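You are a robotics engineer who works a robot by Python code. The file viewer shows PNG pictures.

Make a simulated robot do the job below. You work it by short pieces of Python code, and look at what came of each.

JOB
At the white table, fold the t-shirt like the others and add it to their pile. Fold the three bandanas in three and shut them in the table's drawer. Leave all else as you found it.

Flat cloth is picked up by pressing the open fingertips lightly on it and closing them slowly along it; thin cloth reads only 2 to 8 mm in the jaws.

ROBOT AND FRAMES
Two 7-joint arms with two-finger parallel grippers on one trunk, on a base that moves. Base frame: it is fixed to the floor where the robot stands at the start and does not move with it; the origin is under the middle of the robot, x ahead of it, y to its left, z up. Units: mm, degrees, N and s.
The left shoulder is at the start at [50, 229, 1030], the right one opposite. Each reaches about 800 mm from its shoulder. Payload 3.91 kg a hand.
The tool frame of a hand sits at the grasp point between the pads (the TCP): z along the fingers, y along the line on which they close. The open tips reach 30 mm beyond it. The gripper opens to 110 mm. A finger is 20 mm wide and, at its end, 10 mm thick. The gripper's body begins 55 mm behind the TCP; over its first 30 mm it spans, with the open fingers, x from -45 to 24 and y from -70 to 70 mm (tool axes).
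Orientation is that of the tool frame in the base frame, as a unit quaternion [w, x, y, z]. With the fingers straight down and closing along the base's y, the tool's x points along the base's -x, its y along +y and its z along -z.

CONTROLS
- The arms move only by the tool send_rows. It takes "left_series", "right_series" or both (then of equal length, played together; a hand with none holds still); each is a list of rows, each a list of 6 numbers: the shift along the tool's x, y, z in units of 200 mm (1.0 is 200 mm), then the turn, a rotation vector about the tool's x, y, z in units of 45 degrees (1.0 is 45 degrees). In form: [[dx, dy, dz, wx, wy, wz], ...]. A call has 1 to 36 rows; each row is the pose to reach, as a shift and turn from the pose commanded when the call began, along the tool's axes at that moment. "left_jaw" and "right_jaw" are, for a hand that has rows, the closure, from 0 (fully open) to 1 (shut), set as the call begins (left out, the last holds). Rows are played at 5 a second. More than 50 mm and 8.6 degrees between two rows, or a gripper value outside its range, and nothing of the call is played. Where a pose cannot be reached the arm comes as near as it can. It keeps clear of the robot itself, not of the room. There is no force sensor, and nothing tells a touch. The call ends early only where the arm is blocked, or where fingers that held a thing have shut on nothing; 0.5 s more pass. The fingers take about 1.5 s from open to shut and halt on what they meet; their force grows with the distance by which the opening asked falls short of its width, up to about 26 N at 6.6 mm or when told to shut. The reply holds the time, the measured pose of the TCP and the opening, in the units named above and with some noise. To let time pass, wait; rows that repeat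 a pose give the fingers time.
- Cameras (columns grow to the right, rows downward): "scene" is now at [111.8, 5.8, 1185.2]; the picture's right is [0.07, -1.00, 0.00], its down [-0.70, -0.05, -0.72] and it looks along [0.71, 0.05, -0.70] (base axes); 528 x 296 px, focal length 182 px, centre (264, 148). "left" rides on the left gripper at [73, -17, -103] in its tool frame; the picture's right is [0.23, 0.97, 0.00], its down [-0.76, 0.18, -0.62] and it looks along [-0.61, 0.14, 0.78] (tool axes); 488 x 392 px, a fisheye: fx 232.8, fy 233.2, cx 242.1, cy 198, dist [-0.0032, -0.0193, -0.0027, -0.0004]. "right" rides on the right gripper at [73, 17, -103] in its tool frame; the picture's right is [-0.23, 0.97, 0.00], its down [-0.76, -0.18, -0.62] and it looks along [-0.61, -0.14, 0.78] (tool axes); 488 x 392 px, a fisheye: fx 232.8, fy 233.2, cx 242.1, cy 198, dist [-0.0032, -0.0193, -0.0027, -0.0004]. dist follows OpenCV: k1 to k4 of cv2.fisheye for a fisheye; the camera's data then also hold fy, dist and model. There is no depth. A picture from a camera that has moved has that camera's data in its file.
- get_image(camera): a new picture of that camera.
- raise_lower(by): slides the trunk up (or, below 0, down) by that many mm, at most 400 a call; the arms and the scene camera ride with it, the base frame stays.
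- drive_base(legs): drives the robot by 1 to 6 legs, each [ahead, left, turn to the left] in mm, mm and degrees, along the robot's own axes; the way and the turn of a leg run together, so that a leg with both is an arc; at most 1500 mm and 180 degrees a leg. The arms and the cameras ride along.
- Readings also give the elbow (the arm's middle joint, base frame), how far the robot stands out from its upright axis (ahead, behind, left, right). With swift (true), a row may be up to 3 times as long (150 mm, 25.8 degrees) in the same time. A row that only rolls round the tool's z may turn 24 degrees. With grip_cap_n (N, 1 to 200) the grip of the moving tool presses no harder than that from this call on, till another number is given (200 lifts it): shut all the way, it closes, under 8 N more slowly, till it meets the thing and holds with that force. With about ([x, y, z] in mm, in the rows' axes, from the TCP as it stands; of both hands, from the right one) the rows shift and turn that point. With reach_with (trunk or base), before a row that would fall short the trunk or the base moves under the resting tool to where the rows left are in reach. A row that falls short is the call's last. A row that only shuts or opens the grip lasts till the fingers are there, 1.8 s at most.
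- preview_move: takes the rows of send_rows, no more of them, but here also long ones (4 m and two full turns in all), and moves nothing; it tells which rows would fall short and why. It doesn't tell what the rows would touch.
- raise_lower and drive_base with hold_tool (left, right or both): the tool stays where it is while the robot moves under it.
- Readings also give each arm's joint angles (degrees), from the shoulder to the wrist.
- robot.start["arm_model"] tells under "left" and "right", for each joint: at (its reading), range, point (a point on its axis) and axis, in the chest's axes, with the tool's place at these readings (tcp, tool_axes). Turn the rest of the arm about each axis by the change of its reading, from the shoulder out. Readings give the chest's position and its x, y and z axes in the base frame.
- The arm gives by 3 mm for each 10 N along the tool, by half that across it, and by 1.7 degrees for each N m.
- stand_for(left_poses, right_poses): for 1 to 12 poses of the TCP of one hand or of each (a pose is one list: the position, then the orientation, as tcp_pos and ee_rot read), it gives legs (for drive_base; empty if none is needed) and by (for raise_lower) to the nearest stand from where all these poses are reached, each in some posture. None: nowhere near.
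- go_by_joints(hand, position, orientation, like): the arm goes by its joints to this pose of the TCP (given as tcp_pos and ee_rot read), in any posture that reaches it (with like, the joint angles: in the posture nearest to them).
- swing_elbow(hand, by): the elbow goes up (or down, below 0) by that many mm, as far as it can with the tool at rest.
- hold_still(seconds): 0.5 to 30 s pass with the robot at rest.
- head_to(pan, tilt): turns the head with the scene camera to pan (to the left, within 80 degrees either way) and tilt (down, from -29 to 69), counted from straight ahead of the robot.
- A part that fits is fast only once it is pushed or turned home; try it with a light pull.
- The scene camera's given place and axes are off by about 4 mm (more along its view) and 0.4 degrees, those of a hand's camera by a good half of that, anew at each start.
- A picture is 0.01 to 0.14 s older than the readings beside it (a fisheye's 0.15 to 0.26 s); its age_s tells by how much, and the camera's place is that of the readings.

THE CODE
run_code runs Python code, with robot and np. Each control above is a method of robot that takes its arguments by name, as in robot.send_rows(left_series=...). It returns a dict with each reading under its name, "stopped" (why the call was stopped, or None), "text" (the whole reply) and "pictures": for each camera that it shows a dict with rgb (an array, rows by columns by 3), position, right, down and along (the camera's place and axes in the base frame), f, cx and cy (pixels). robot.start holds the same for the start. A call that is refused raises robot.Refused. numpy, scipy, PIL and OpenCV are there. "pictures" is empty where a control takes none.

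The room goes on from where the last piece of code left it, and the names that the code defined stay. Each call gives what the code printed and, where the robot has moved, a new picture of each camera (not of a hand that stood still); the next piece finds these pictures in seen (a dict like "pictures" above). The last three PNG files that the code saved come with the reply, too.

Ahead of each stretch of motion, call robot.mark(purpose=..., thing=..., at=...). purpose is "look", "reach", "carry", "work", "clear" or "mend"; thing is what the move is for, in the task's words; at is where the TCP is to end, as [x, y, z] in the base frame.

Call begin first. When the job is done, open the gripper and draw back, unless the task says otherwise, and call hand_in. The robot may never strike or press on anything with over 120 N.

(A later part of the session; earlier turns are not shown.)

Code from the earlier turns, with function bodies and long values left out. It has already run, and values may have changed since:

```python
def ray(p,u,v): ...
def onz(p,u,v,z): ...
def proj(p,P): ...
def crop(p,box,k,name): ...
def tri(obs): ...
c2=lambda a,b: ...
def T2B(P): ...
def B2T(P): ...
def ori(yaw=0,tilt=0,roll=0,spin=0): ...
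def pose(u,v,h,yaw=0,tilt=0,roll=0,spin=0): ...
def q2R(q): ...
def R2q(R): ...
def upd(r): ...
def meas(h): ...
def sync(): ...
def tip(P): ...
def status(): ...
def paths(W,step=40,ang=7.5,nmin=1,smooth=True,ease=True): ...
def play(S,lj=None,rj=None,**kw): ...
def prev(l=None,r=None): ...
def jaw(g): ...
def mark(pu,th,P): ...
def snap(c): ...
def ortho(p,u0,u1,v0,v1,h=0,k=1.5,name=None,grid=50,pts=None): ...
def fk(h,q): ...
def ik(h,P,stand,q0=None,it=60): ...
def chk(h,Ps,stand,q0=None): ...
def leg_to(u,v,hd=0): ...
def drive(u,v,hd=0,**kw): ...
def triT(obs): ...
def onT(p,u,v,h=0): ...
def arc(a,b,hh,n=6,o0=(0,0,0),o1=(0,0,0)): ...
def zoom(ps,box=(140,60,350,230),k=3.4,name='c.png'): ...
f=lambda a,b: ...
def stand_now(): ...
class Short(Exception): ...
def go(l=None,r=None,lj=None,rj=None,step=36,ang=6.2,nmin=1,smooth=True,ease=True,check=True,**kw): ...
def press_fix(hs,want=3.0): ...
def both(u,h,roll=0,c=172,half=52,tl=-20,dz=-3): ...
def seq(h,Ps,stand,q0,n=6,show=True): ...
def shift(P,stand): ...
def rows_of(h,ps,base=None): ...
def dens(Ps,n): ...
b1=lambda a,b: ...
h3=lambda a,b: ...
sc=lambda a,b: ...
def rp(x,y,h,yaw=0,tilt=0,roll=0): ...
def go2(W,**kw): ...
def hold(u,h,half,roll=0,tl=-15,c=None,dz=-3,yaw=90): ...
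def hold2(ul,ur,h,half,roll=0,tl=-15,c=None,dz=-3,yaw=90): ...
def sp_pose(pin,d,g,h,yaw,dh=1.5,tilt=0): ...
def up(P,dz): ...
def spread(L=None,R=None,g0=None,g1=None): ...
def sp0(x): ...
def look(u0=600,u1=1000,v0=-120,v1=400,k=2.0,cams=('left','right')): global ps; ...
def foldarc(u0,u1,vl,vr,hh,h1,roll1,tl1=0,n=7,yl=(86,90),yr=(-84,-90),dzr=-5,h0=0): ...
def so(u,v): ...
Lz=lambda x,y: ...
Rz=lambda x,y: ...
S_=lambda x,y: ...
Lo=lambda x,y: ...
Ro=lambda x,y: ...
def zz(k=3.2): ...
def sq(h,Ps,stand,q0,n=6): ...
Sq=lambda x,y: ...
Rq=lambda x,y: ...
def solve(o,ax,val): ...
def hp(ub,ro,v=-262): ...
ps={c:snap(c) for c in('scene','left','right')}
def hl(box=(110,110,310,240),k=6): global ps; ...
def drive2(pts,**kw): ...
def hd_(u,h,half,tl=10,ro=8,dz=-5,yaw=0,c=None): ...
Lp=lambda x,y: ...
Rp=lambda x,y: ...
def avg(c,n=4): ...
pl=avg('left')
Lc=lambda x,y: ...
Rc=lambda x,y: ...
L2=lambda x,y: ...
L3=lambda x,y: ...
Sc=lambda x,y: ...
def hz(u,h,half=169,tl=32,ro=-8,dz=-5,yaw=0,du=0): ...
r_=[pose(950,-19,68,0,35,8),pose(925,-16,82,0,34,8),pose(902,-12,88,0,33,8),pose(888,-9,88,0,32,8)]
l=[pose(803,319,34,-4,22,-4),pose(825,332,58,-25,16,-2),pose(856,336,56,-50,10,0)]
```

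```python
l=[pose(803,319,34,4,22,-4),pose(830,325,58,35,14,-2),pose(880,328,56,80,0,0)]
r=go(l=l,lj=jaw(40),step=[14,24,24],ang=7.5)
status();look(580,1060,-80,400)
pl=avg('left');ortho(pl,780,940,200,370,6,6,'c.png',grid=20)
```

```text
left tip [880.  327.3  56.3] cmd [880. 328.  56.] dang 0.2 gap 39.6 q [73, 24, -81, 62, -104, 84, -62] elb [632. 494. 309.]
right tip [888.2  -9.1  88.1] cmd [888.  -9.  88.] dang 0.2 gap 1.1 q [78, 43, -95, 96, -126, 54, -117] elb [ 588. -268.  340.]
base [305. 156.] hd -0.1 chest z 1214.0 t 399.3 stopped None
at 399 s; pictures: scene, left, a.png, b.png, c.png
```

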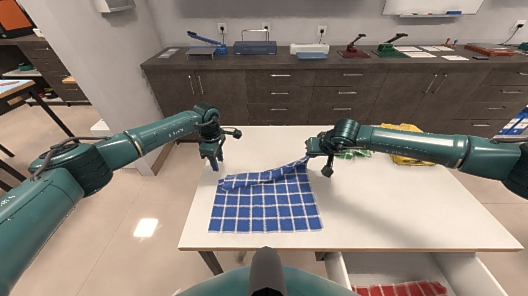

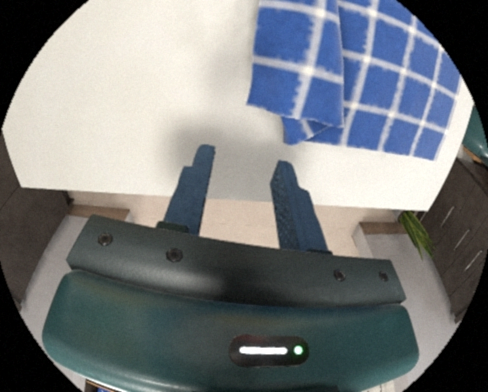

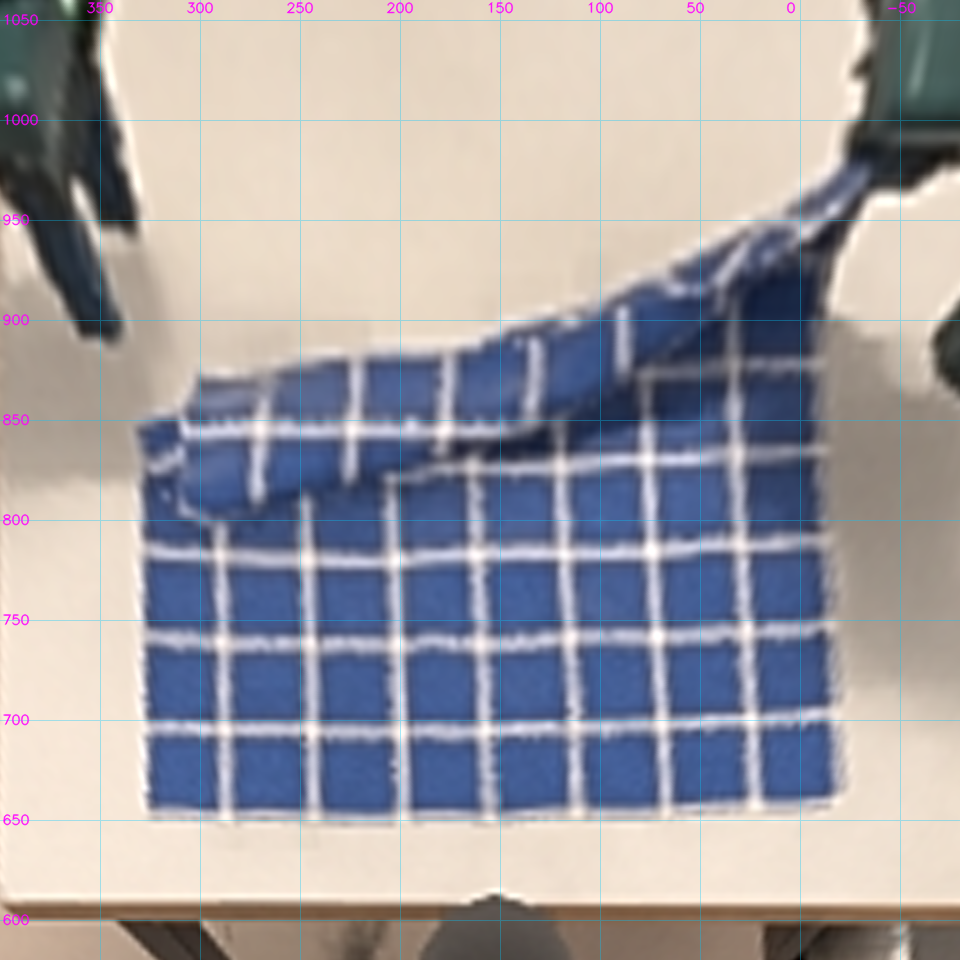

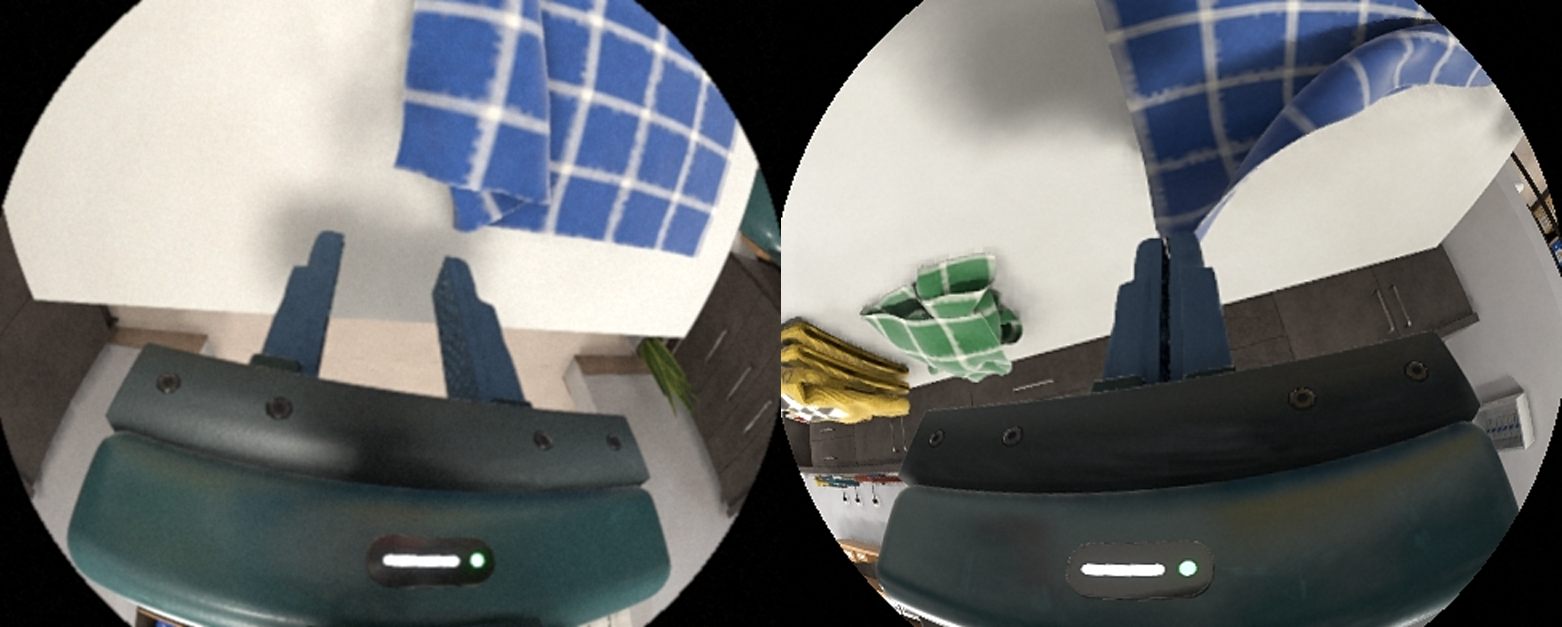

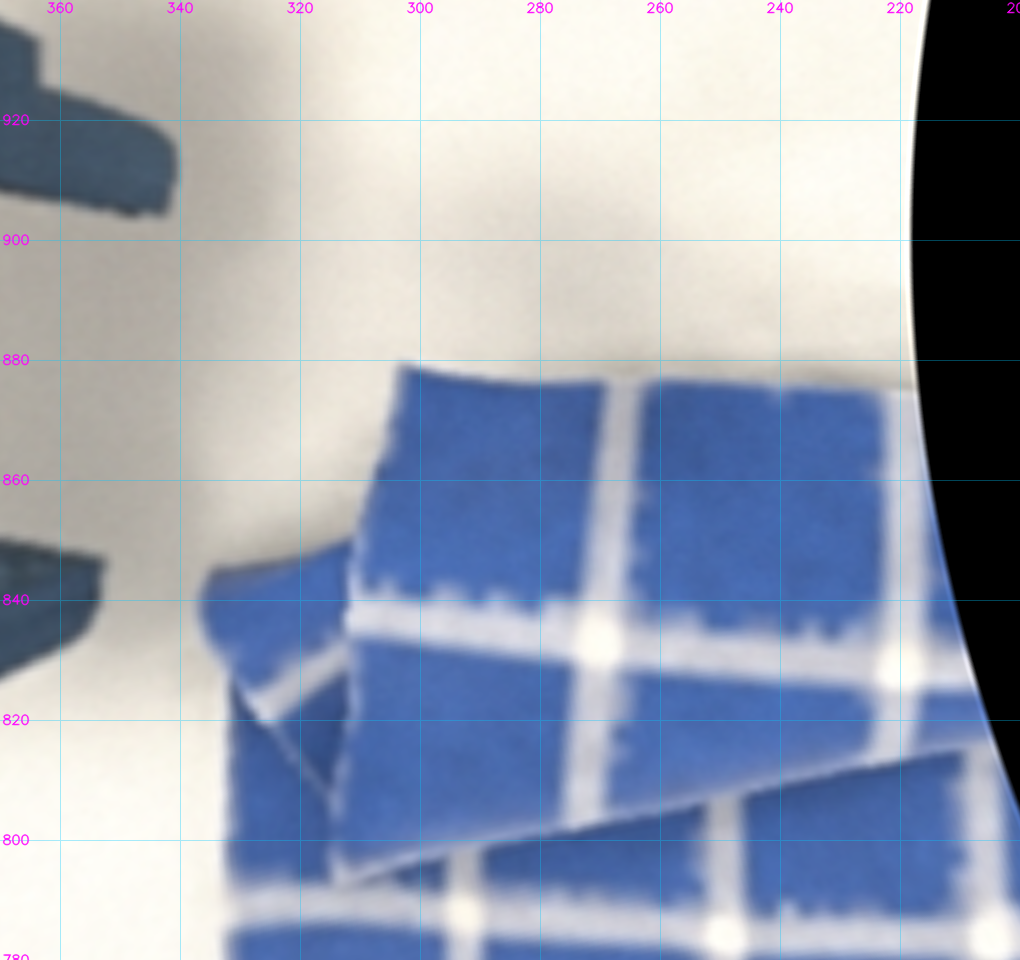

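```python
PL=pose(870,296.5,-2,43,0,0)
mark('mend','blue bandana: far left corner',PL)
r=go(l=[pose(872,299,20,50,0,0),PL],lj=jaw(44),step=[18,9],ang=7.5)
status()
pf=press_fix(['left'],2.5);print(tip(pf['left']))
pl3=snap('left')
r=play({'left':[pf['left']]*2},1,None,grip_cap_n=22)
status();zoom([pl3,snap('left')],(160,60,340,220),4,'a.png')
```

```text
left tip [870.4 295.7   2.8] cmd [870.  296.5  -2. ] dang 0.3 gap 43.8 q [70, 19, -86, 58, -105, 78, -97] elb [634. 467. 289.]
right tip [887.3  -9.4  88.7] cmd [888.  -9.  88.] dang 0.2 gap 1.1 q [78, 43, -95, 96, -126, 54, -117] elb [ 588. -268.  340.]
base [305. 156.] hd -0.1 chest z 1214.2 t 401.2 stopped None
[870.  296.5   0.3]
left tip [870.4 296.6   3.2] cmd [870.  296.5   0.3] dang 0.3 gap 2.0 q [70, 19, -86, 58, -105, 78, -98] elb [635. 468. 289.]
right tip [887.8  -9.2  88.4] cmd [888.  -9.  88.] dang 0.2 gap 1.1 q [78, 43, -95, 96, -126, 54, -117] elb [ 588. -268.  340.]
base [305. 156.] hd -0.1 chest z 1213.9 t 402.6 stopped None
at 403 s; pictures: scene, left, a.png
```

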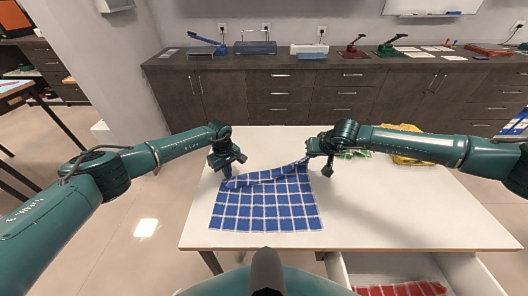

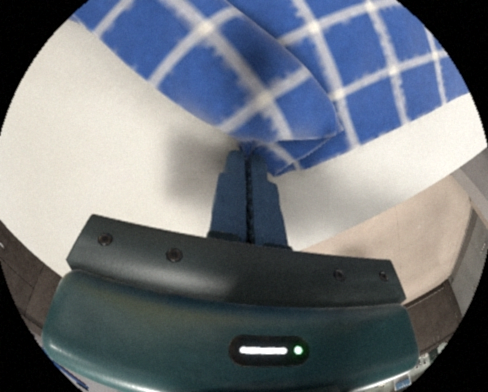

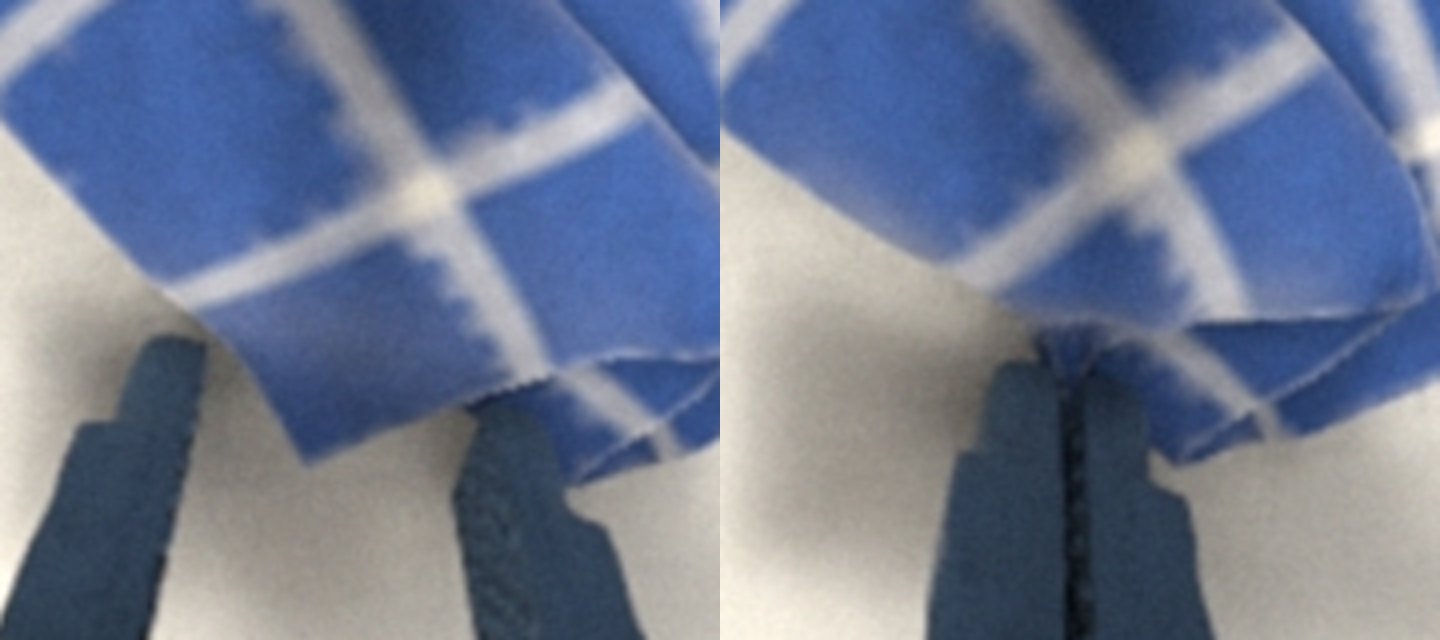

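```python
l=[pose(880,300,30,38,4,0),pose(915,310,55,25,16,-4),pose(966,314,52,12,30,-8)]
r_=[pose(898,-10,84,0,32,8),pose(925,-12,68,0,34,8),pose(972,-14,48,0,36,8)]
mark('work','blue bandana: lay it flat',l[-1])
r=go(l=l,r=r_,step=[14,20,18])
status();look(580,1060,-80,400)
```

```text
left tip [966.3 313.8  51.5] cmd [966. 314.  52.] dang 0.2 gap 1.4 q [74, 26, -91, 68, -124, 55, -117] elb [627. 507. 311.]
right tip [972.4 -14.6  48. ] cmd [972. -14.  48.] dang 0.1 gap 1.1 q [74, 32, -95, 71, -123, 42, -128] elb [ 616. -218.  315.]
base [305. 156.] hd -0.1 chest z 1214.2 t 405.3 stopped None
at 406 s; pictures: scene, right, left, a.png, b.png
```

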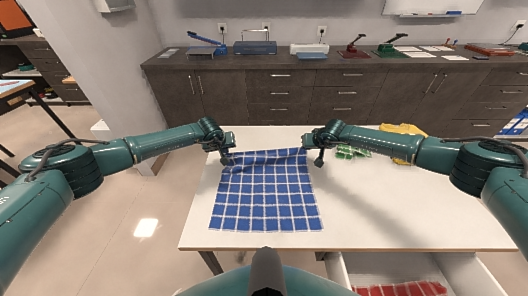

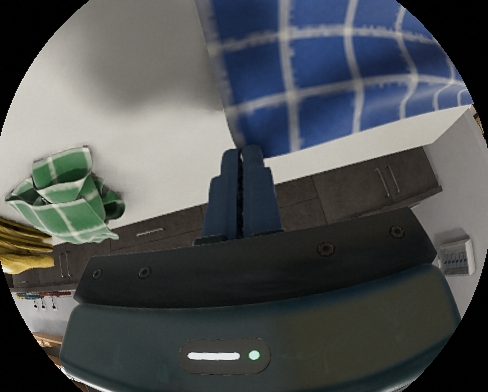

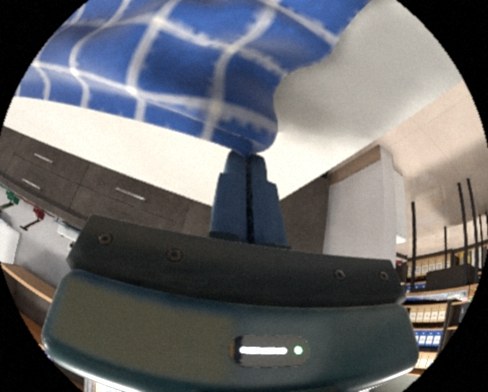

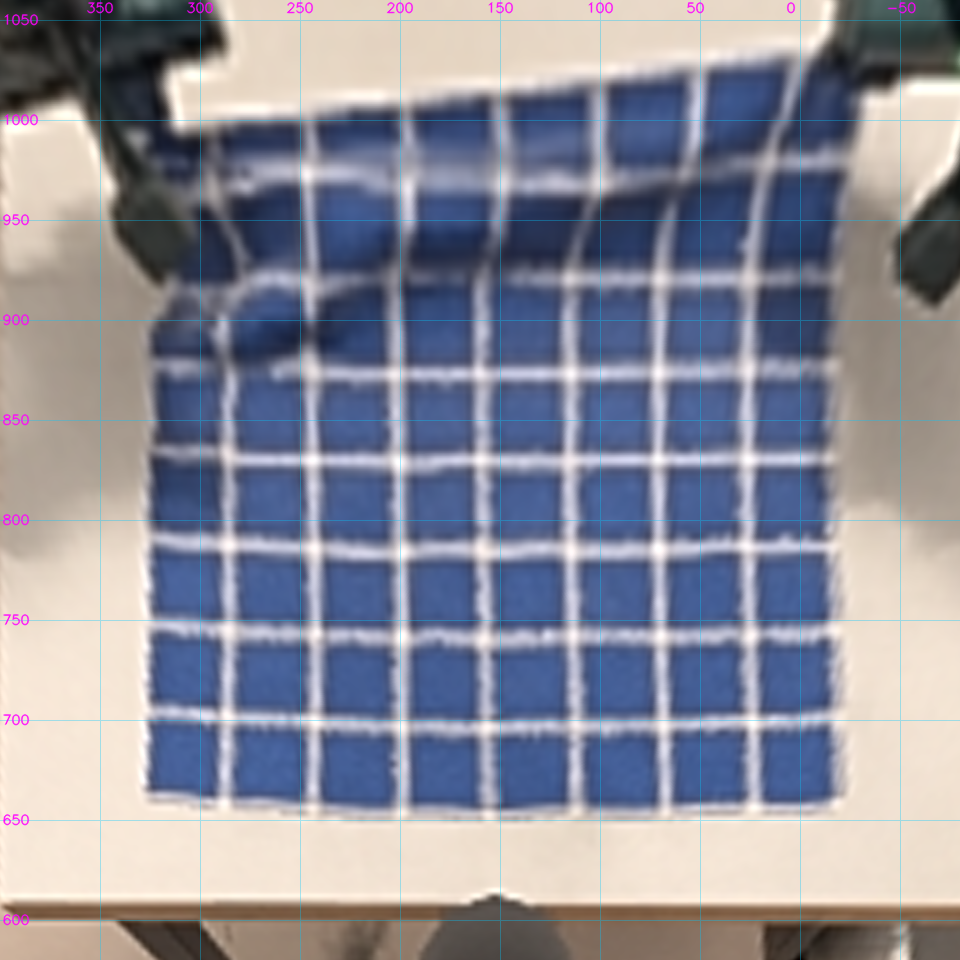

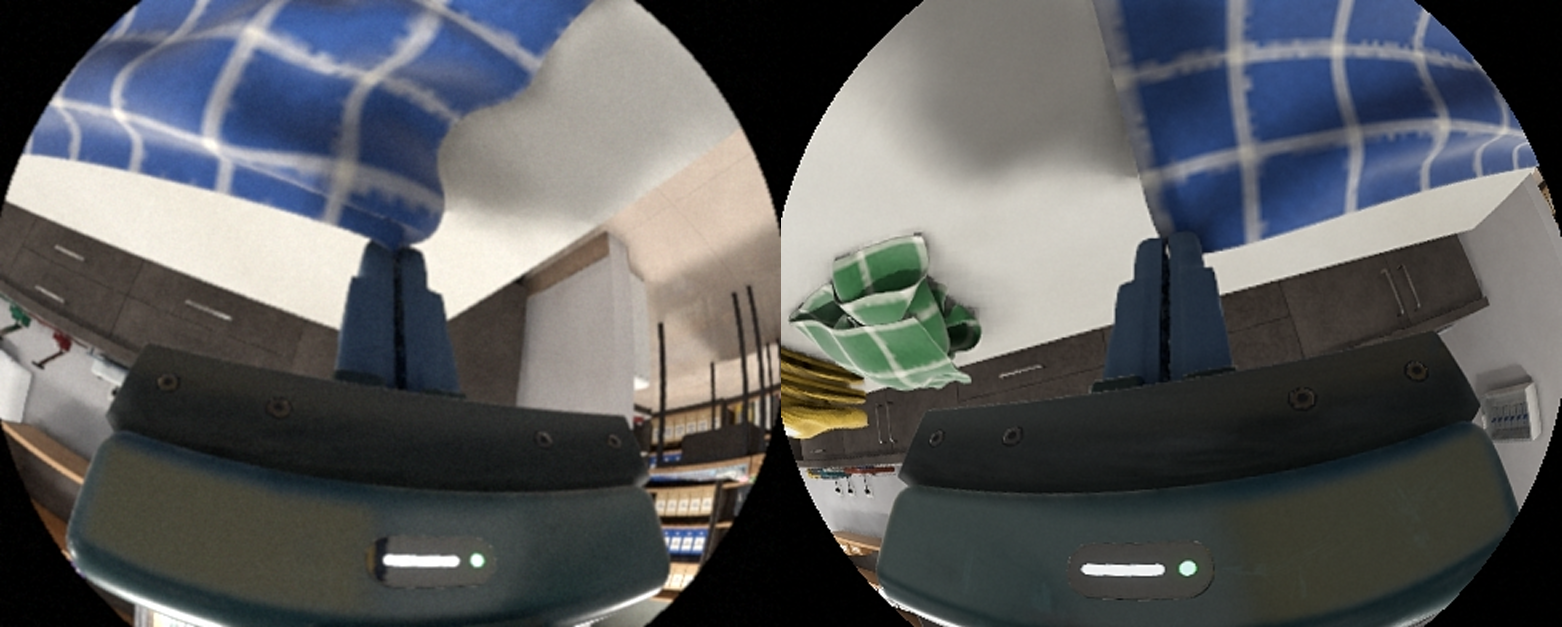

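```python
path=[(940,80),(892,92),(842,72),(808,38),(792,14)]
l=[pose(u+4,317,h,y,32,-8) for (u,h),y in zip(path,(8,0,-8,-14,-18))]
r_=[pose(u-3,-14,h-5,y,33,8) for (u,h),y in zip(path,(0,3,8,14,18))]
mark('work','blue bandana: first fold',l[-1])
r=go(l=l,r=r_,step=20)
status();look(580,1000,-80,400)
```

```text
left tip [795.5 316.4  13.5] cmd [796. 317.  14.] dang 0.3 gap 1.4 q [67, 52, -98, 108, -135, 43, -127] elb [543. 617. 306.]
right tip [789.  -14.1   9.4] cmd [789. -14.   9.] dang 0.2 gap 1.1 q [69, 54, -102, 109, -137, 40, -124] elb [ 538. -310.  316.]
base [305. 156.] hd -0.1 chest z 1214.4 t 408.5 stopped None
at 409 s; pictures: scene, right, left, a.png, b.png
```

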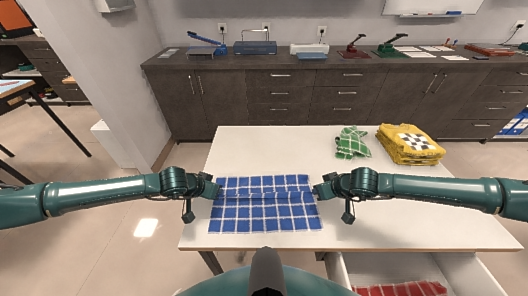

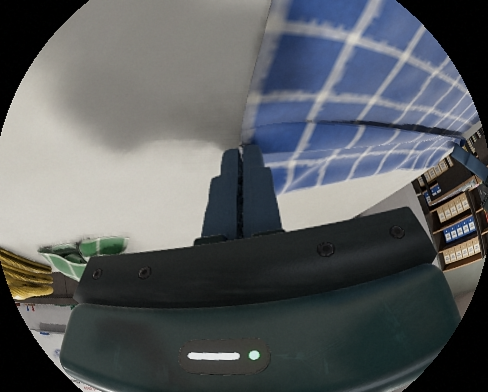

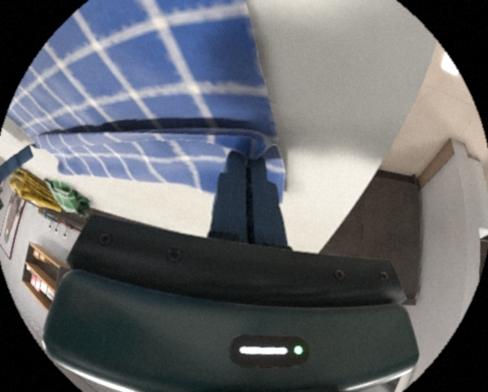

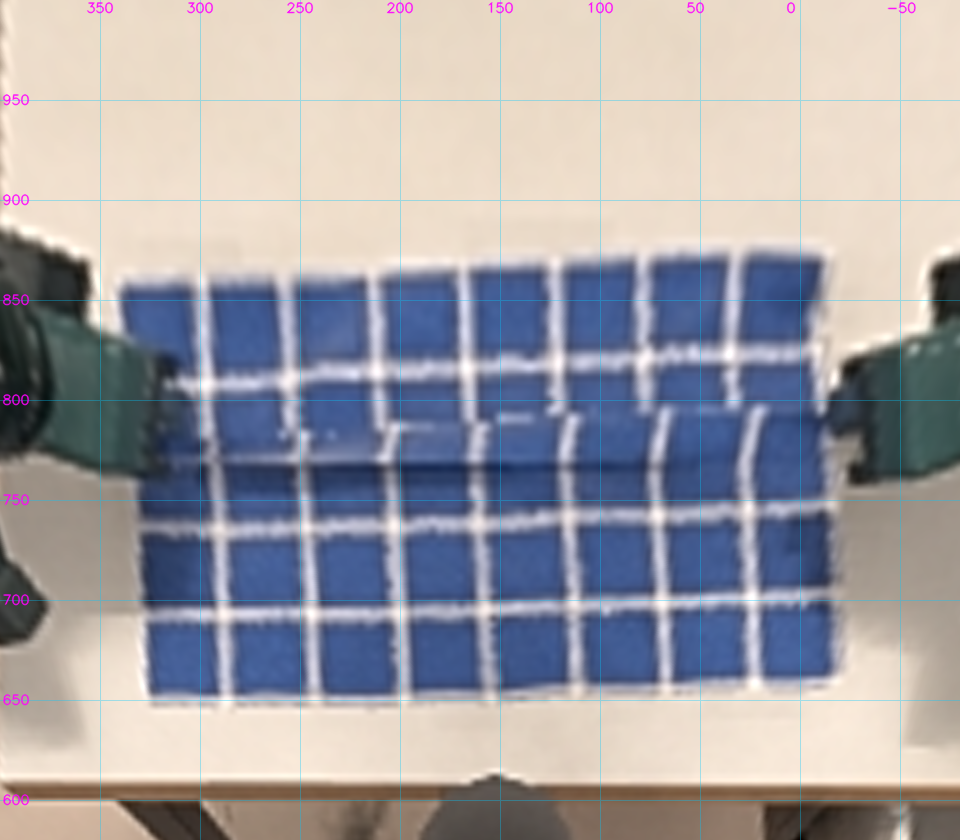

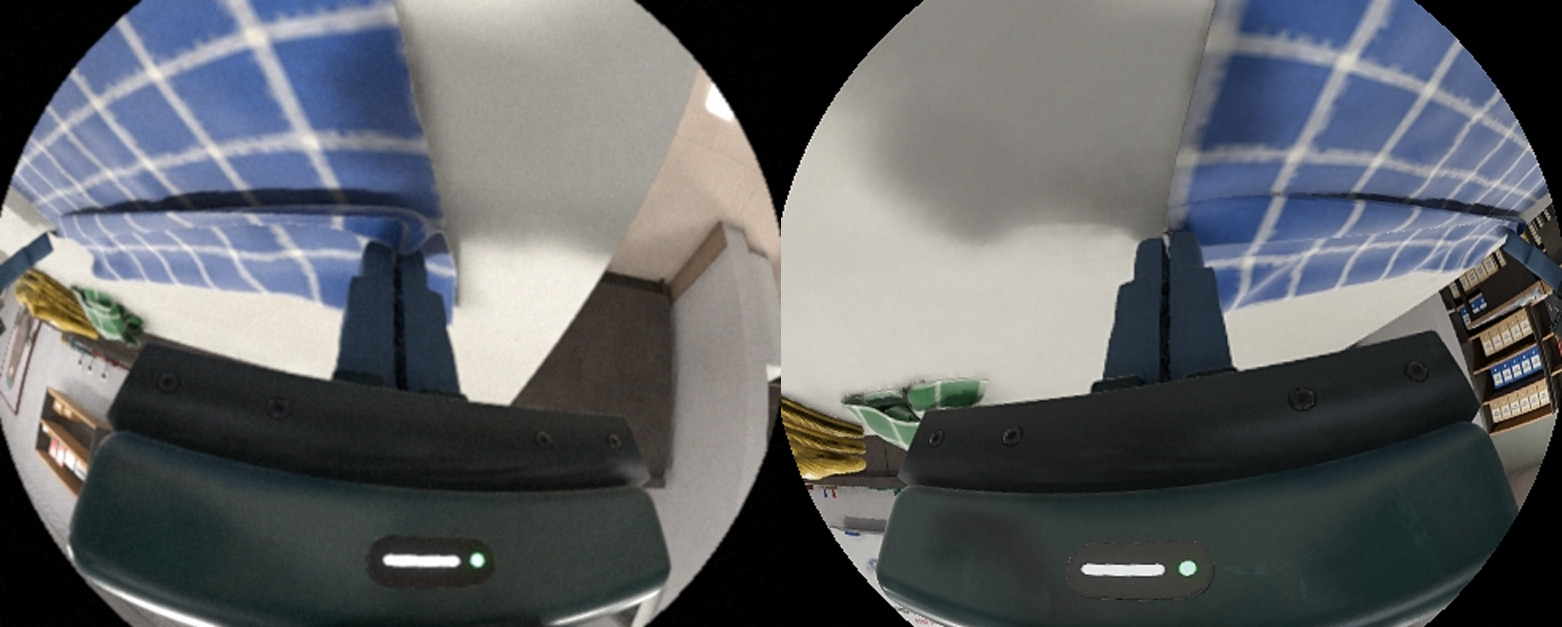

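```python
path=[(815,45),(865,76),(920,76),(962,52)]
l=[pose(u+2,317,h,y,32,-8) for (u,h),y in zip(path,(-14,-8,0,4))]
r_=[pose(u+2,-15,h-5,-y,33,8) for (u,h),y in zip(path,(-14,-8,0,4))]
mark('mend','blue bandana: first fold',l[-1])
r=go(l=l,r=r_,step=24)
path=[(925,68),(885,74),(846,60),(812,37),(788,16)]
l=[pose(u+2,318,h,y,34,-8) for (u,h),y in zip(path,(0,-4,-10,-16,-20))]
r_=[pose(u,-15,h-5,-y,35,8) for (u,h),y in zip(path,(0,-4,-10,-16,-20))]
mark('work','blue bandana: first fold',l[-1])
r=go(l=l,r=r_,step=18)
status();look(580,1000,-80,400)
```

```text
left tip [789.6 317.3  15.1] cmd [790. 318.  16.] dang 0.3 gap 1.4 q [67, 53, -99, 109, -137, 41, -127] elb [536. 622. 308.]
right tip [788.  -14.6  11.4] cmd [788. -15.  11.] dang 0.3 gap 1.1 q [68, 55, -102, 110, -140, 37, -124] elb [ 532. -315.  316.]
base [305. 156.] hd -0.1 chest z 1214.6 t 413.4 stopped None
at 414 s; pictures: scene, left, a.png, b.png
```

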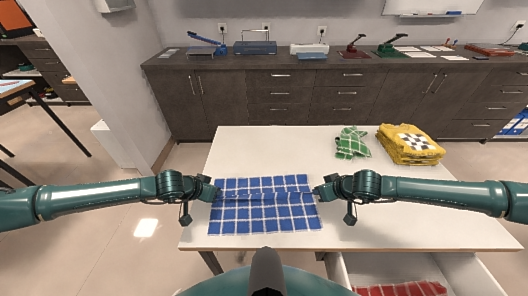

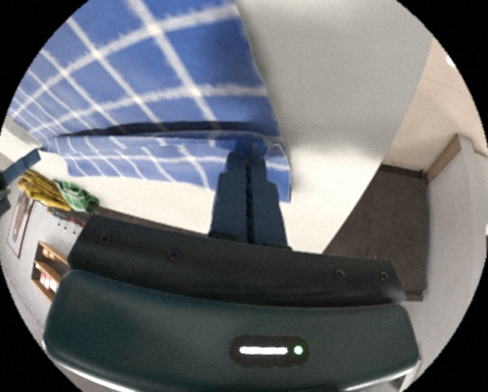

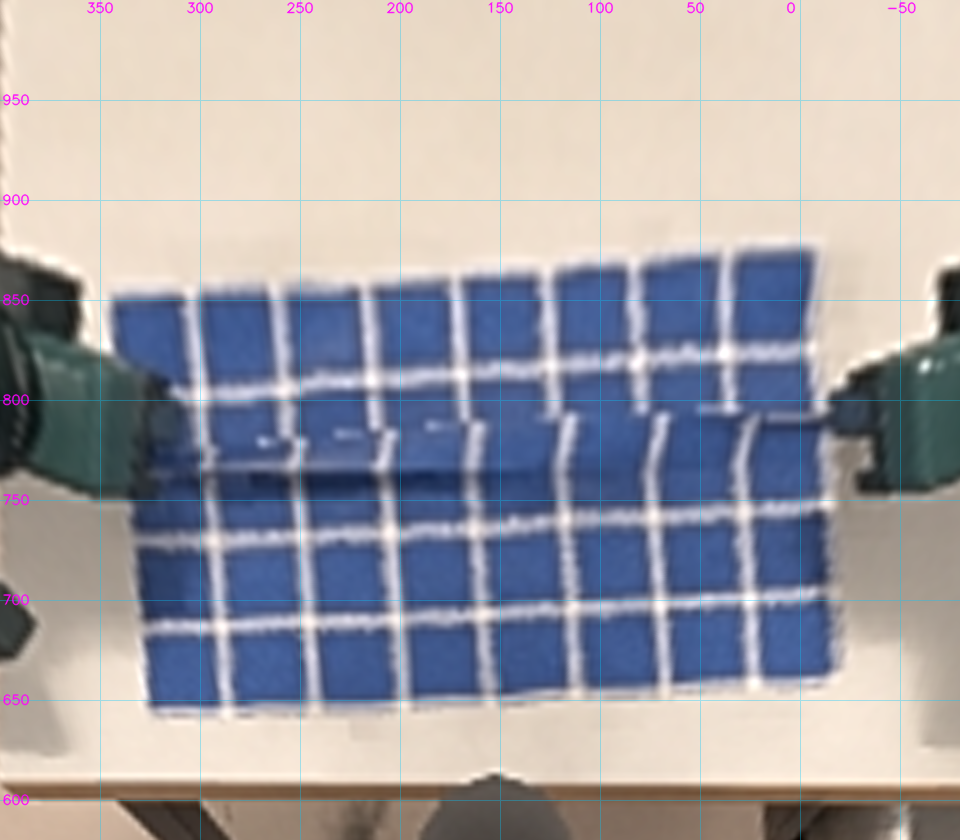

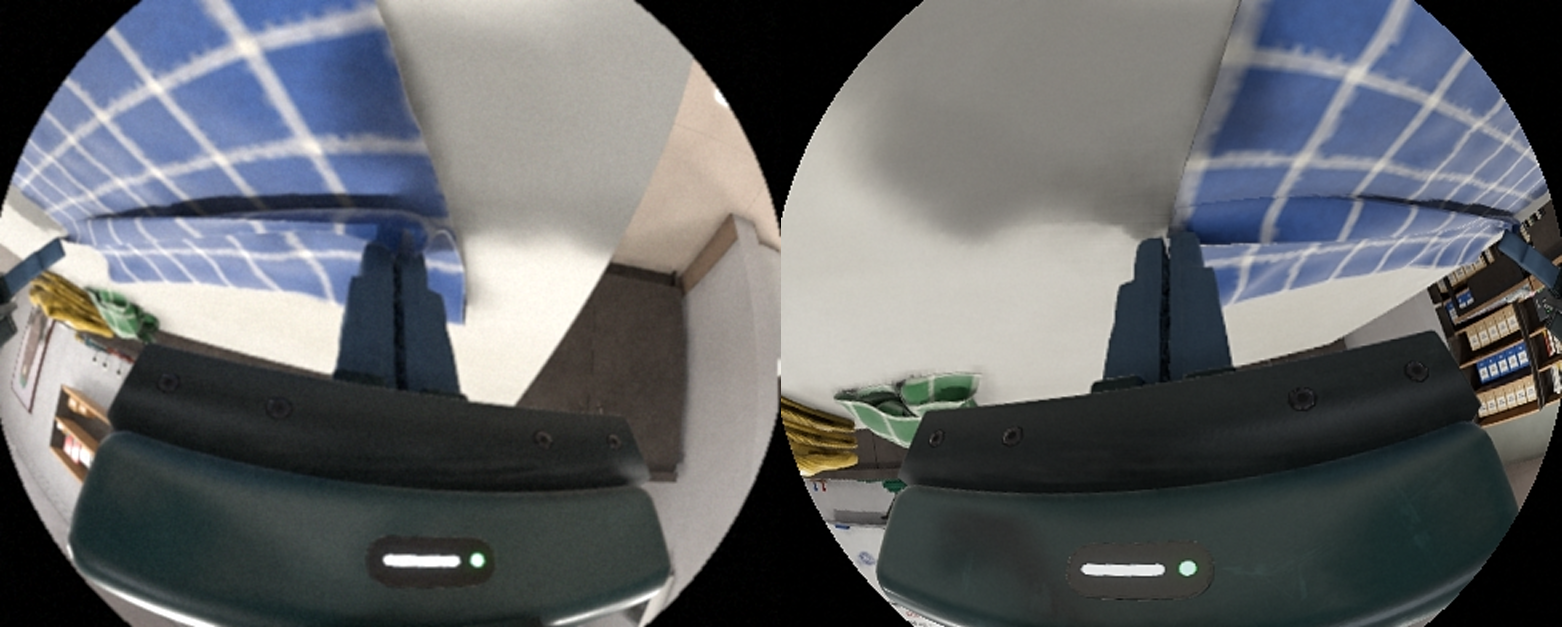

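```python
path=[(815,45),(865,76),(922,74),(974,42)]
l=[pose(u+d,317,h,y,32,-8) for (u,h),y,d in zip(path,(-14,-8,0,4),(2,4,8,12))]
r_=[pose(u+2,-15,h-5,-y,34,8) for (u,h),y in zip(path,(-14,-8,0,4))]
mark('mend','blue bandana: first fold',l[-1])
r=go(l=l,r=r_,step=26)
pS=snap('scene');ortho(pS,580,1060,-80,400,0,2,'c.png')
path=[(938,62),(900,69),(868,56),(847,36),(838,18)]
l=[pose(u+5,318,h,y,34,-8) for (u,h),y in zip(path,(0,-4,-10,-16,-20))]
r_=[pose(u-2,-15,h-5,-y,35,8) for (u,h),y in zip(path,(0,-4,-10,-16,-20))]
mark('work','blue bandana: first fold',l[-1])
r=go(l=l,r=r_,step=18)
status();look(580,1000,-80,400)
```

```text
left tip [843.4 317.2  17.2] cmd [843. 318.  18.] dang 0.4 gap 1.4 q [70, 48, -99, 98, -127, 37, -135] elb [561. 601. 311.]
right tip [836.9 -14.9  13.1] cmd [836. -15.  13.] dang 0.2 gap 1.1 q [73, 50, -104, 99, -128, 34, -133] elb [ 558. -295.  322.]
base [305. 156.] hd -0.1 chest z 1213.8 t 418.3 stopped None
at 418 s; pictures: scene, right, left, c.png, a.png, b.png
```

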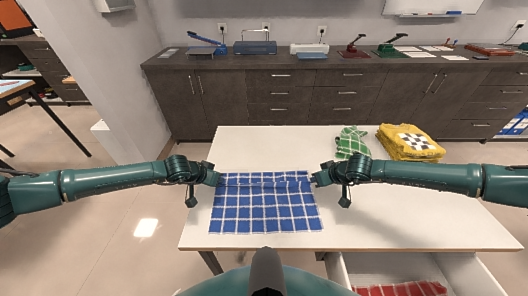

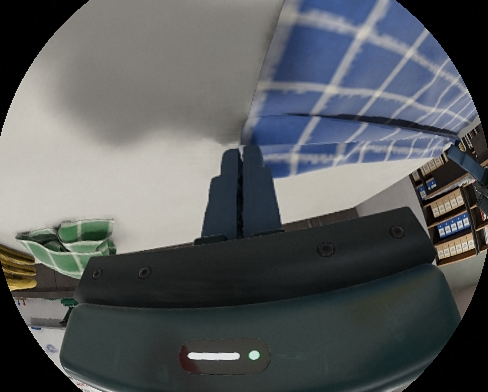

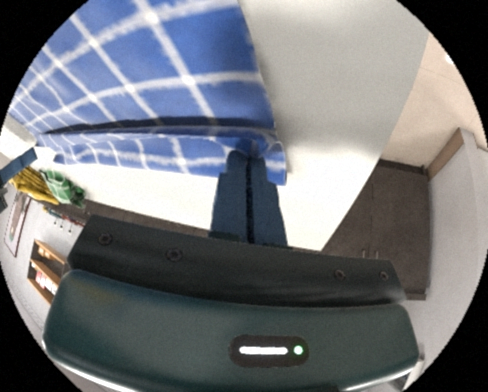

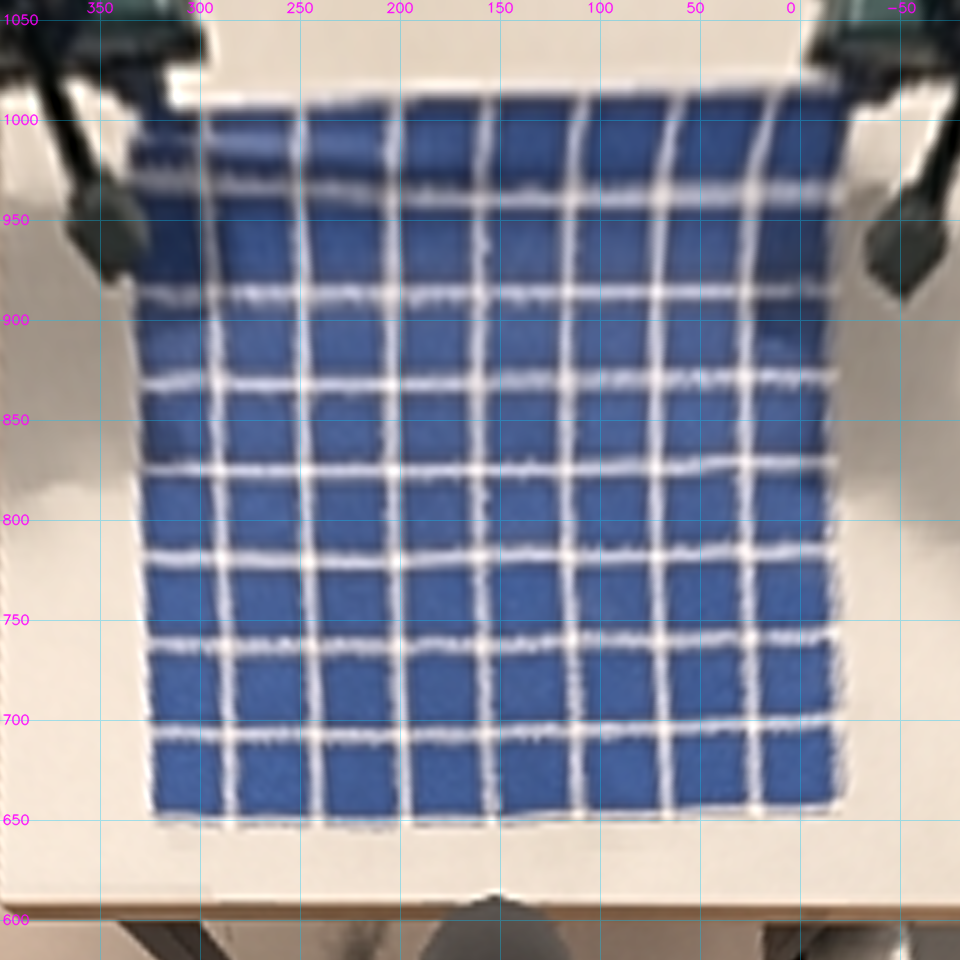

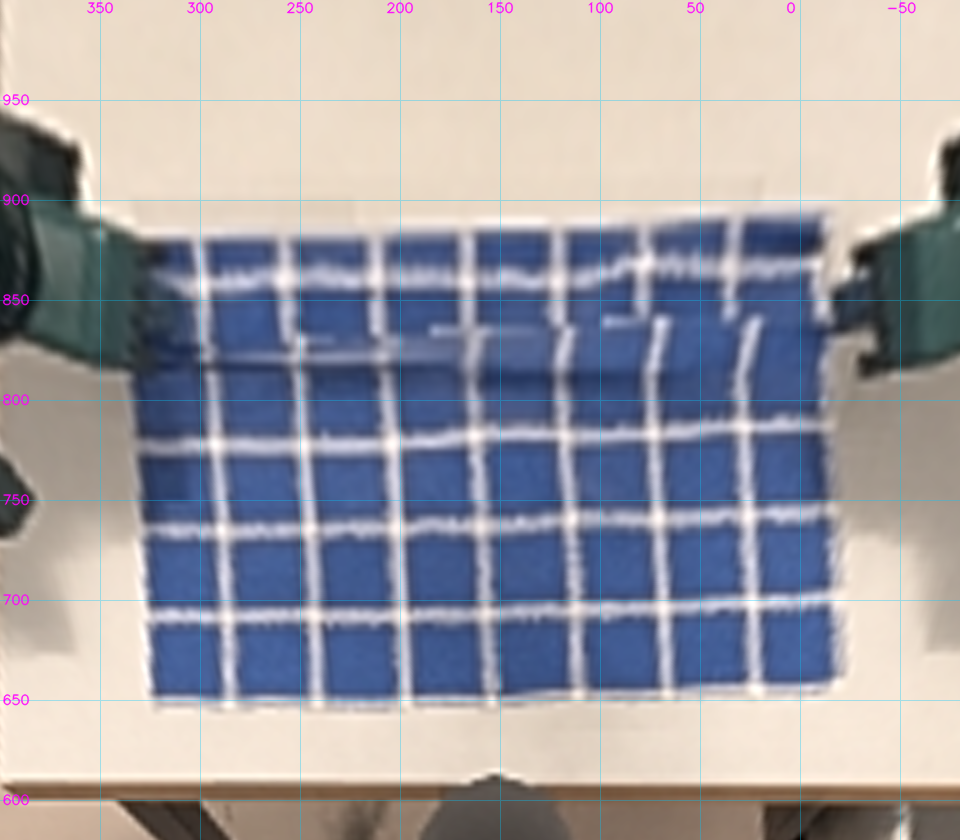

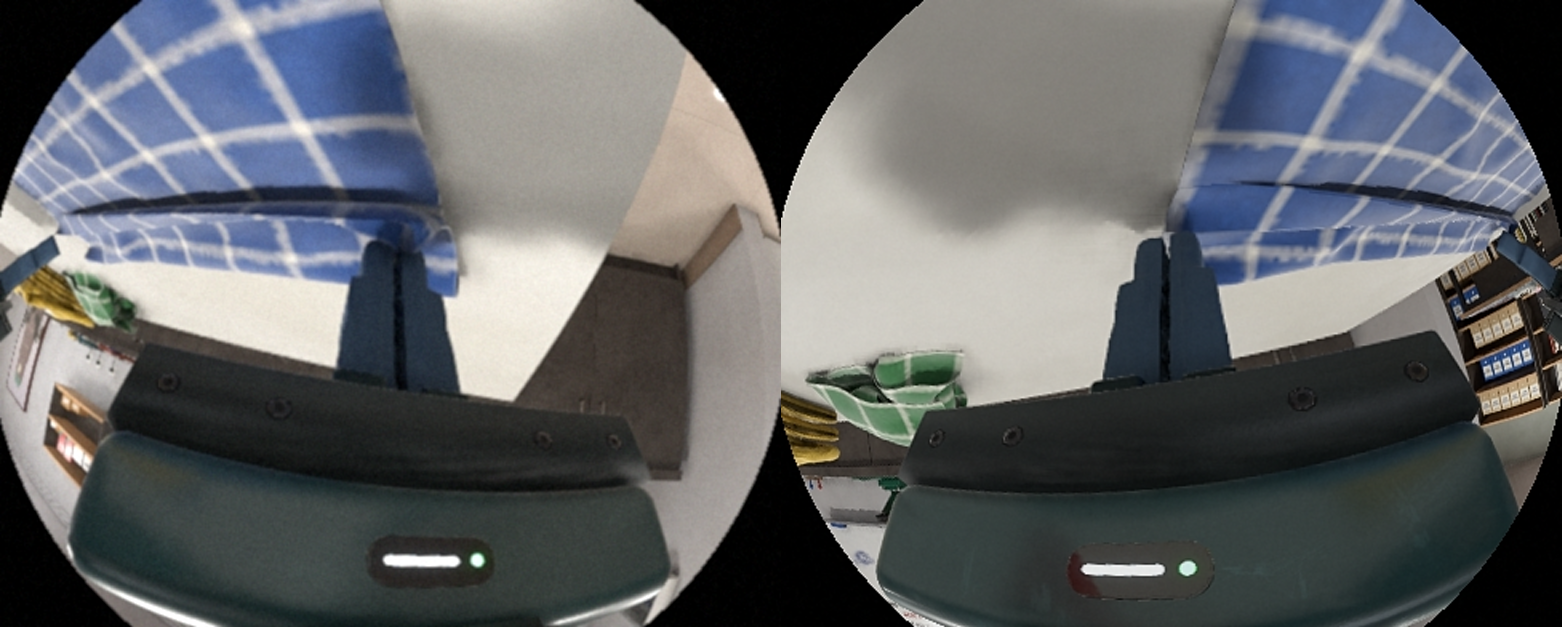

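```python
r=play({'left':[pose(842,318,19,-20,34,-8)]},jaw(14),None,grip_cap_n=200)
l=[pose(832,320,38,-14,32,-8),pose(836,280,66,0,20,-10),pose(850,160,66,22,4,-14),pose(858,70,42,35,-6,-16)]
r_=[pose(833,-15,18,18,34,10),pose(828,-15,25,15,31,16),pose(821,-14,30,12,27,23),pose(814,-13,32,10,24,28)]
mark('work','blue bandana: turn the hem over',pose(812,320,10))
r=go(l=l,r=r_,step=[14,30,34,30],ang=7)
status();look(700,1000,-80,400);crop(ps['scene'],(200,150,340,215),9,'c.png')
```

```text
!! t: 422.0
left_tcp_pos: [802.2, 310.4, 894.0]
left_ee_rot: [0.013, -0.433, 0.889, -0.147]
left_finger_gap: 14.5
left_joint angles: [71.8, -1.9, -84.9, 50.4, -100.8, 67.2, -93.3]
left_elbow: [524.0, 520.1, 1119.0]
right_tcp_pos: [784.1, 193.6, 880.0]
right_ee_rot: [0.142, -0.261, 0.914, 0.277]
right_finger_gap: 0.0
right_joint angles: [74.1, 53.0, -101.4, 94.0, -82.4, 33.7, -164.6]
right_elbow: [610.0, -145.9, 1155.1]
left joints allow a turn about the tool's z of: [80.0, -270.0]
right joints allow a turn about the tool's z of: [360.0, 0.0]
trunk travel left (down, up): [-434.0, 69.0]
robot x, y, heading: [250.5, 233.4, 15.8]
stands out: [600.0, 300.0, 300.0, 530.0]
chest position: [248.0, 233.9, 1213.8]
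chest axes: [[0.9613, 0.2757, 0.0], [-0.2757, 0.9613, 0.0], [0.0, 0.0001, 1.0]]
head pan, tilt: [-0.1, 42.1]
stopped in row 13 (right hand): the held thing left the tool; the commanded pose is now the measured one
left tip [858.8  70.3  41.3] cmd [858.  70.  42.] dang 0.2 gap 14.5 q [72, -2, -85, 50, -101, 67, -93] elb [646. 357. 295.]
right tip [815.2 -12.8  31.8] cmd [814. -13.  32.] dang 0.2 gap 0.0 q [74, 53, -101, 94, -82, 34, -165] elb [ 547. -307.  331.]
base [305. 156.] hd -0.1 chest z 1213.8 t 422.0 stopped stopped in row 13 (right hand): the held thing left the tool; the commanded pose is now the measured one
at 422 s; pictures: scene, right, left, a.png, b.png, c.png
```

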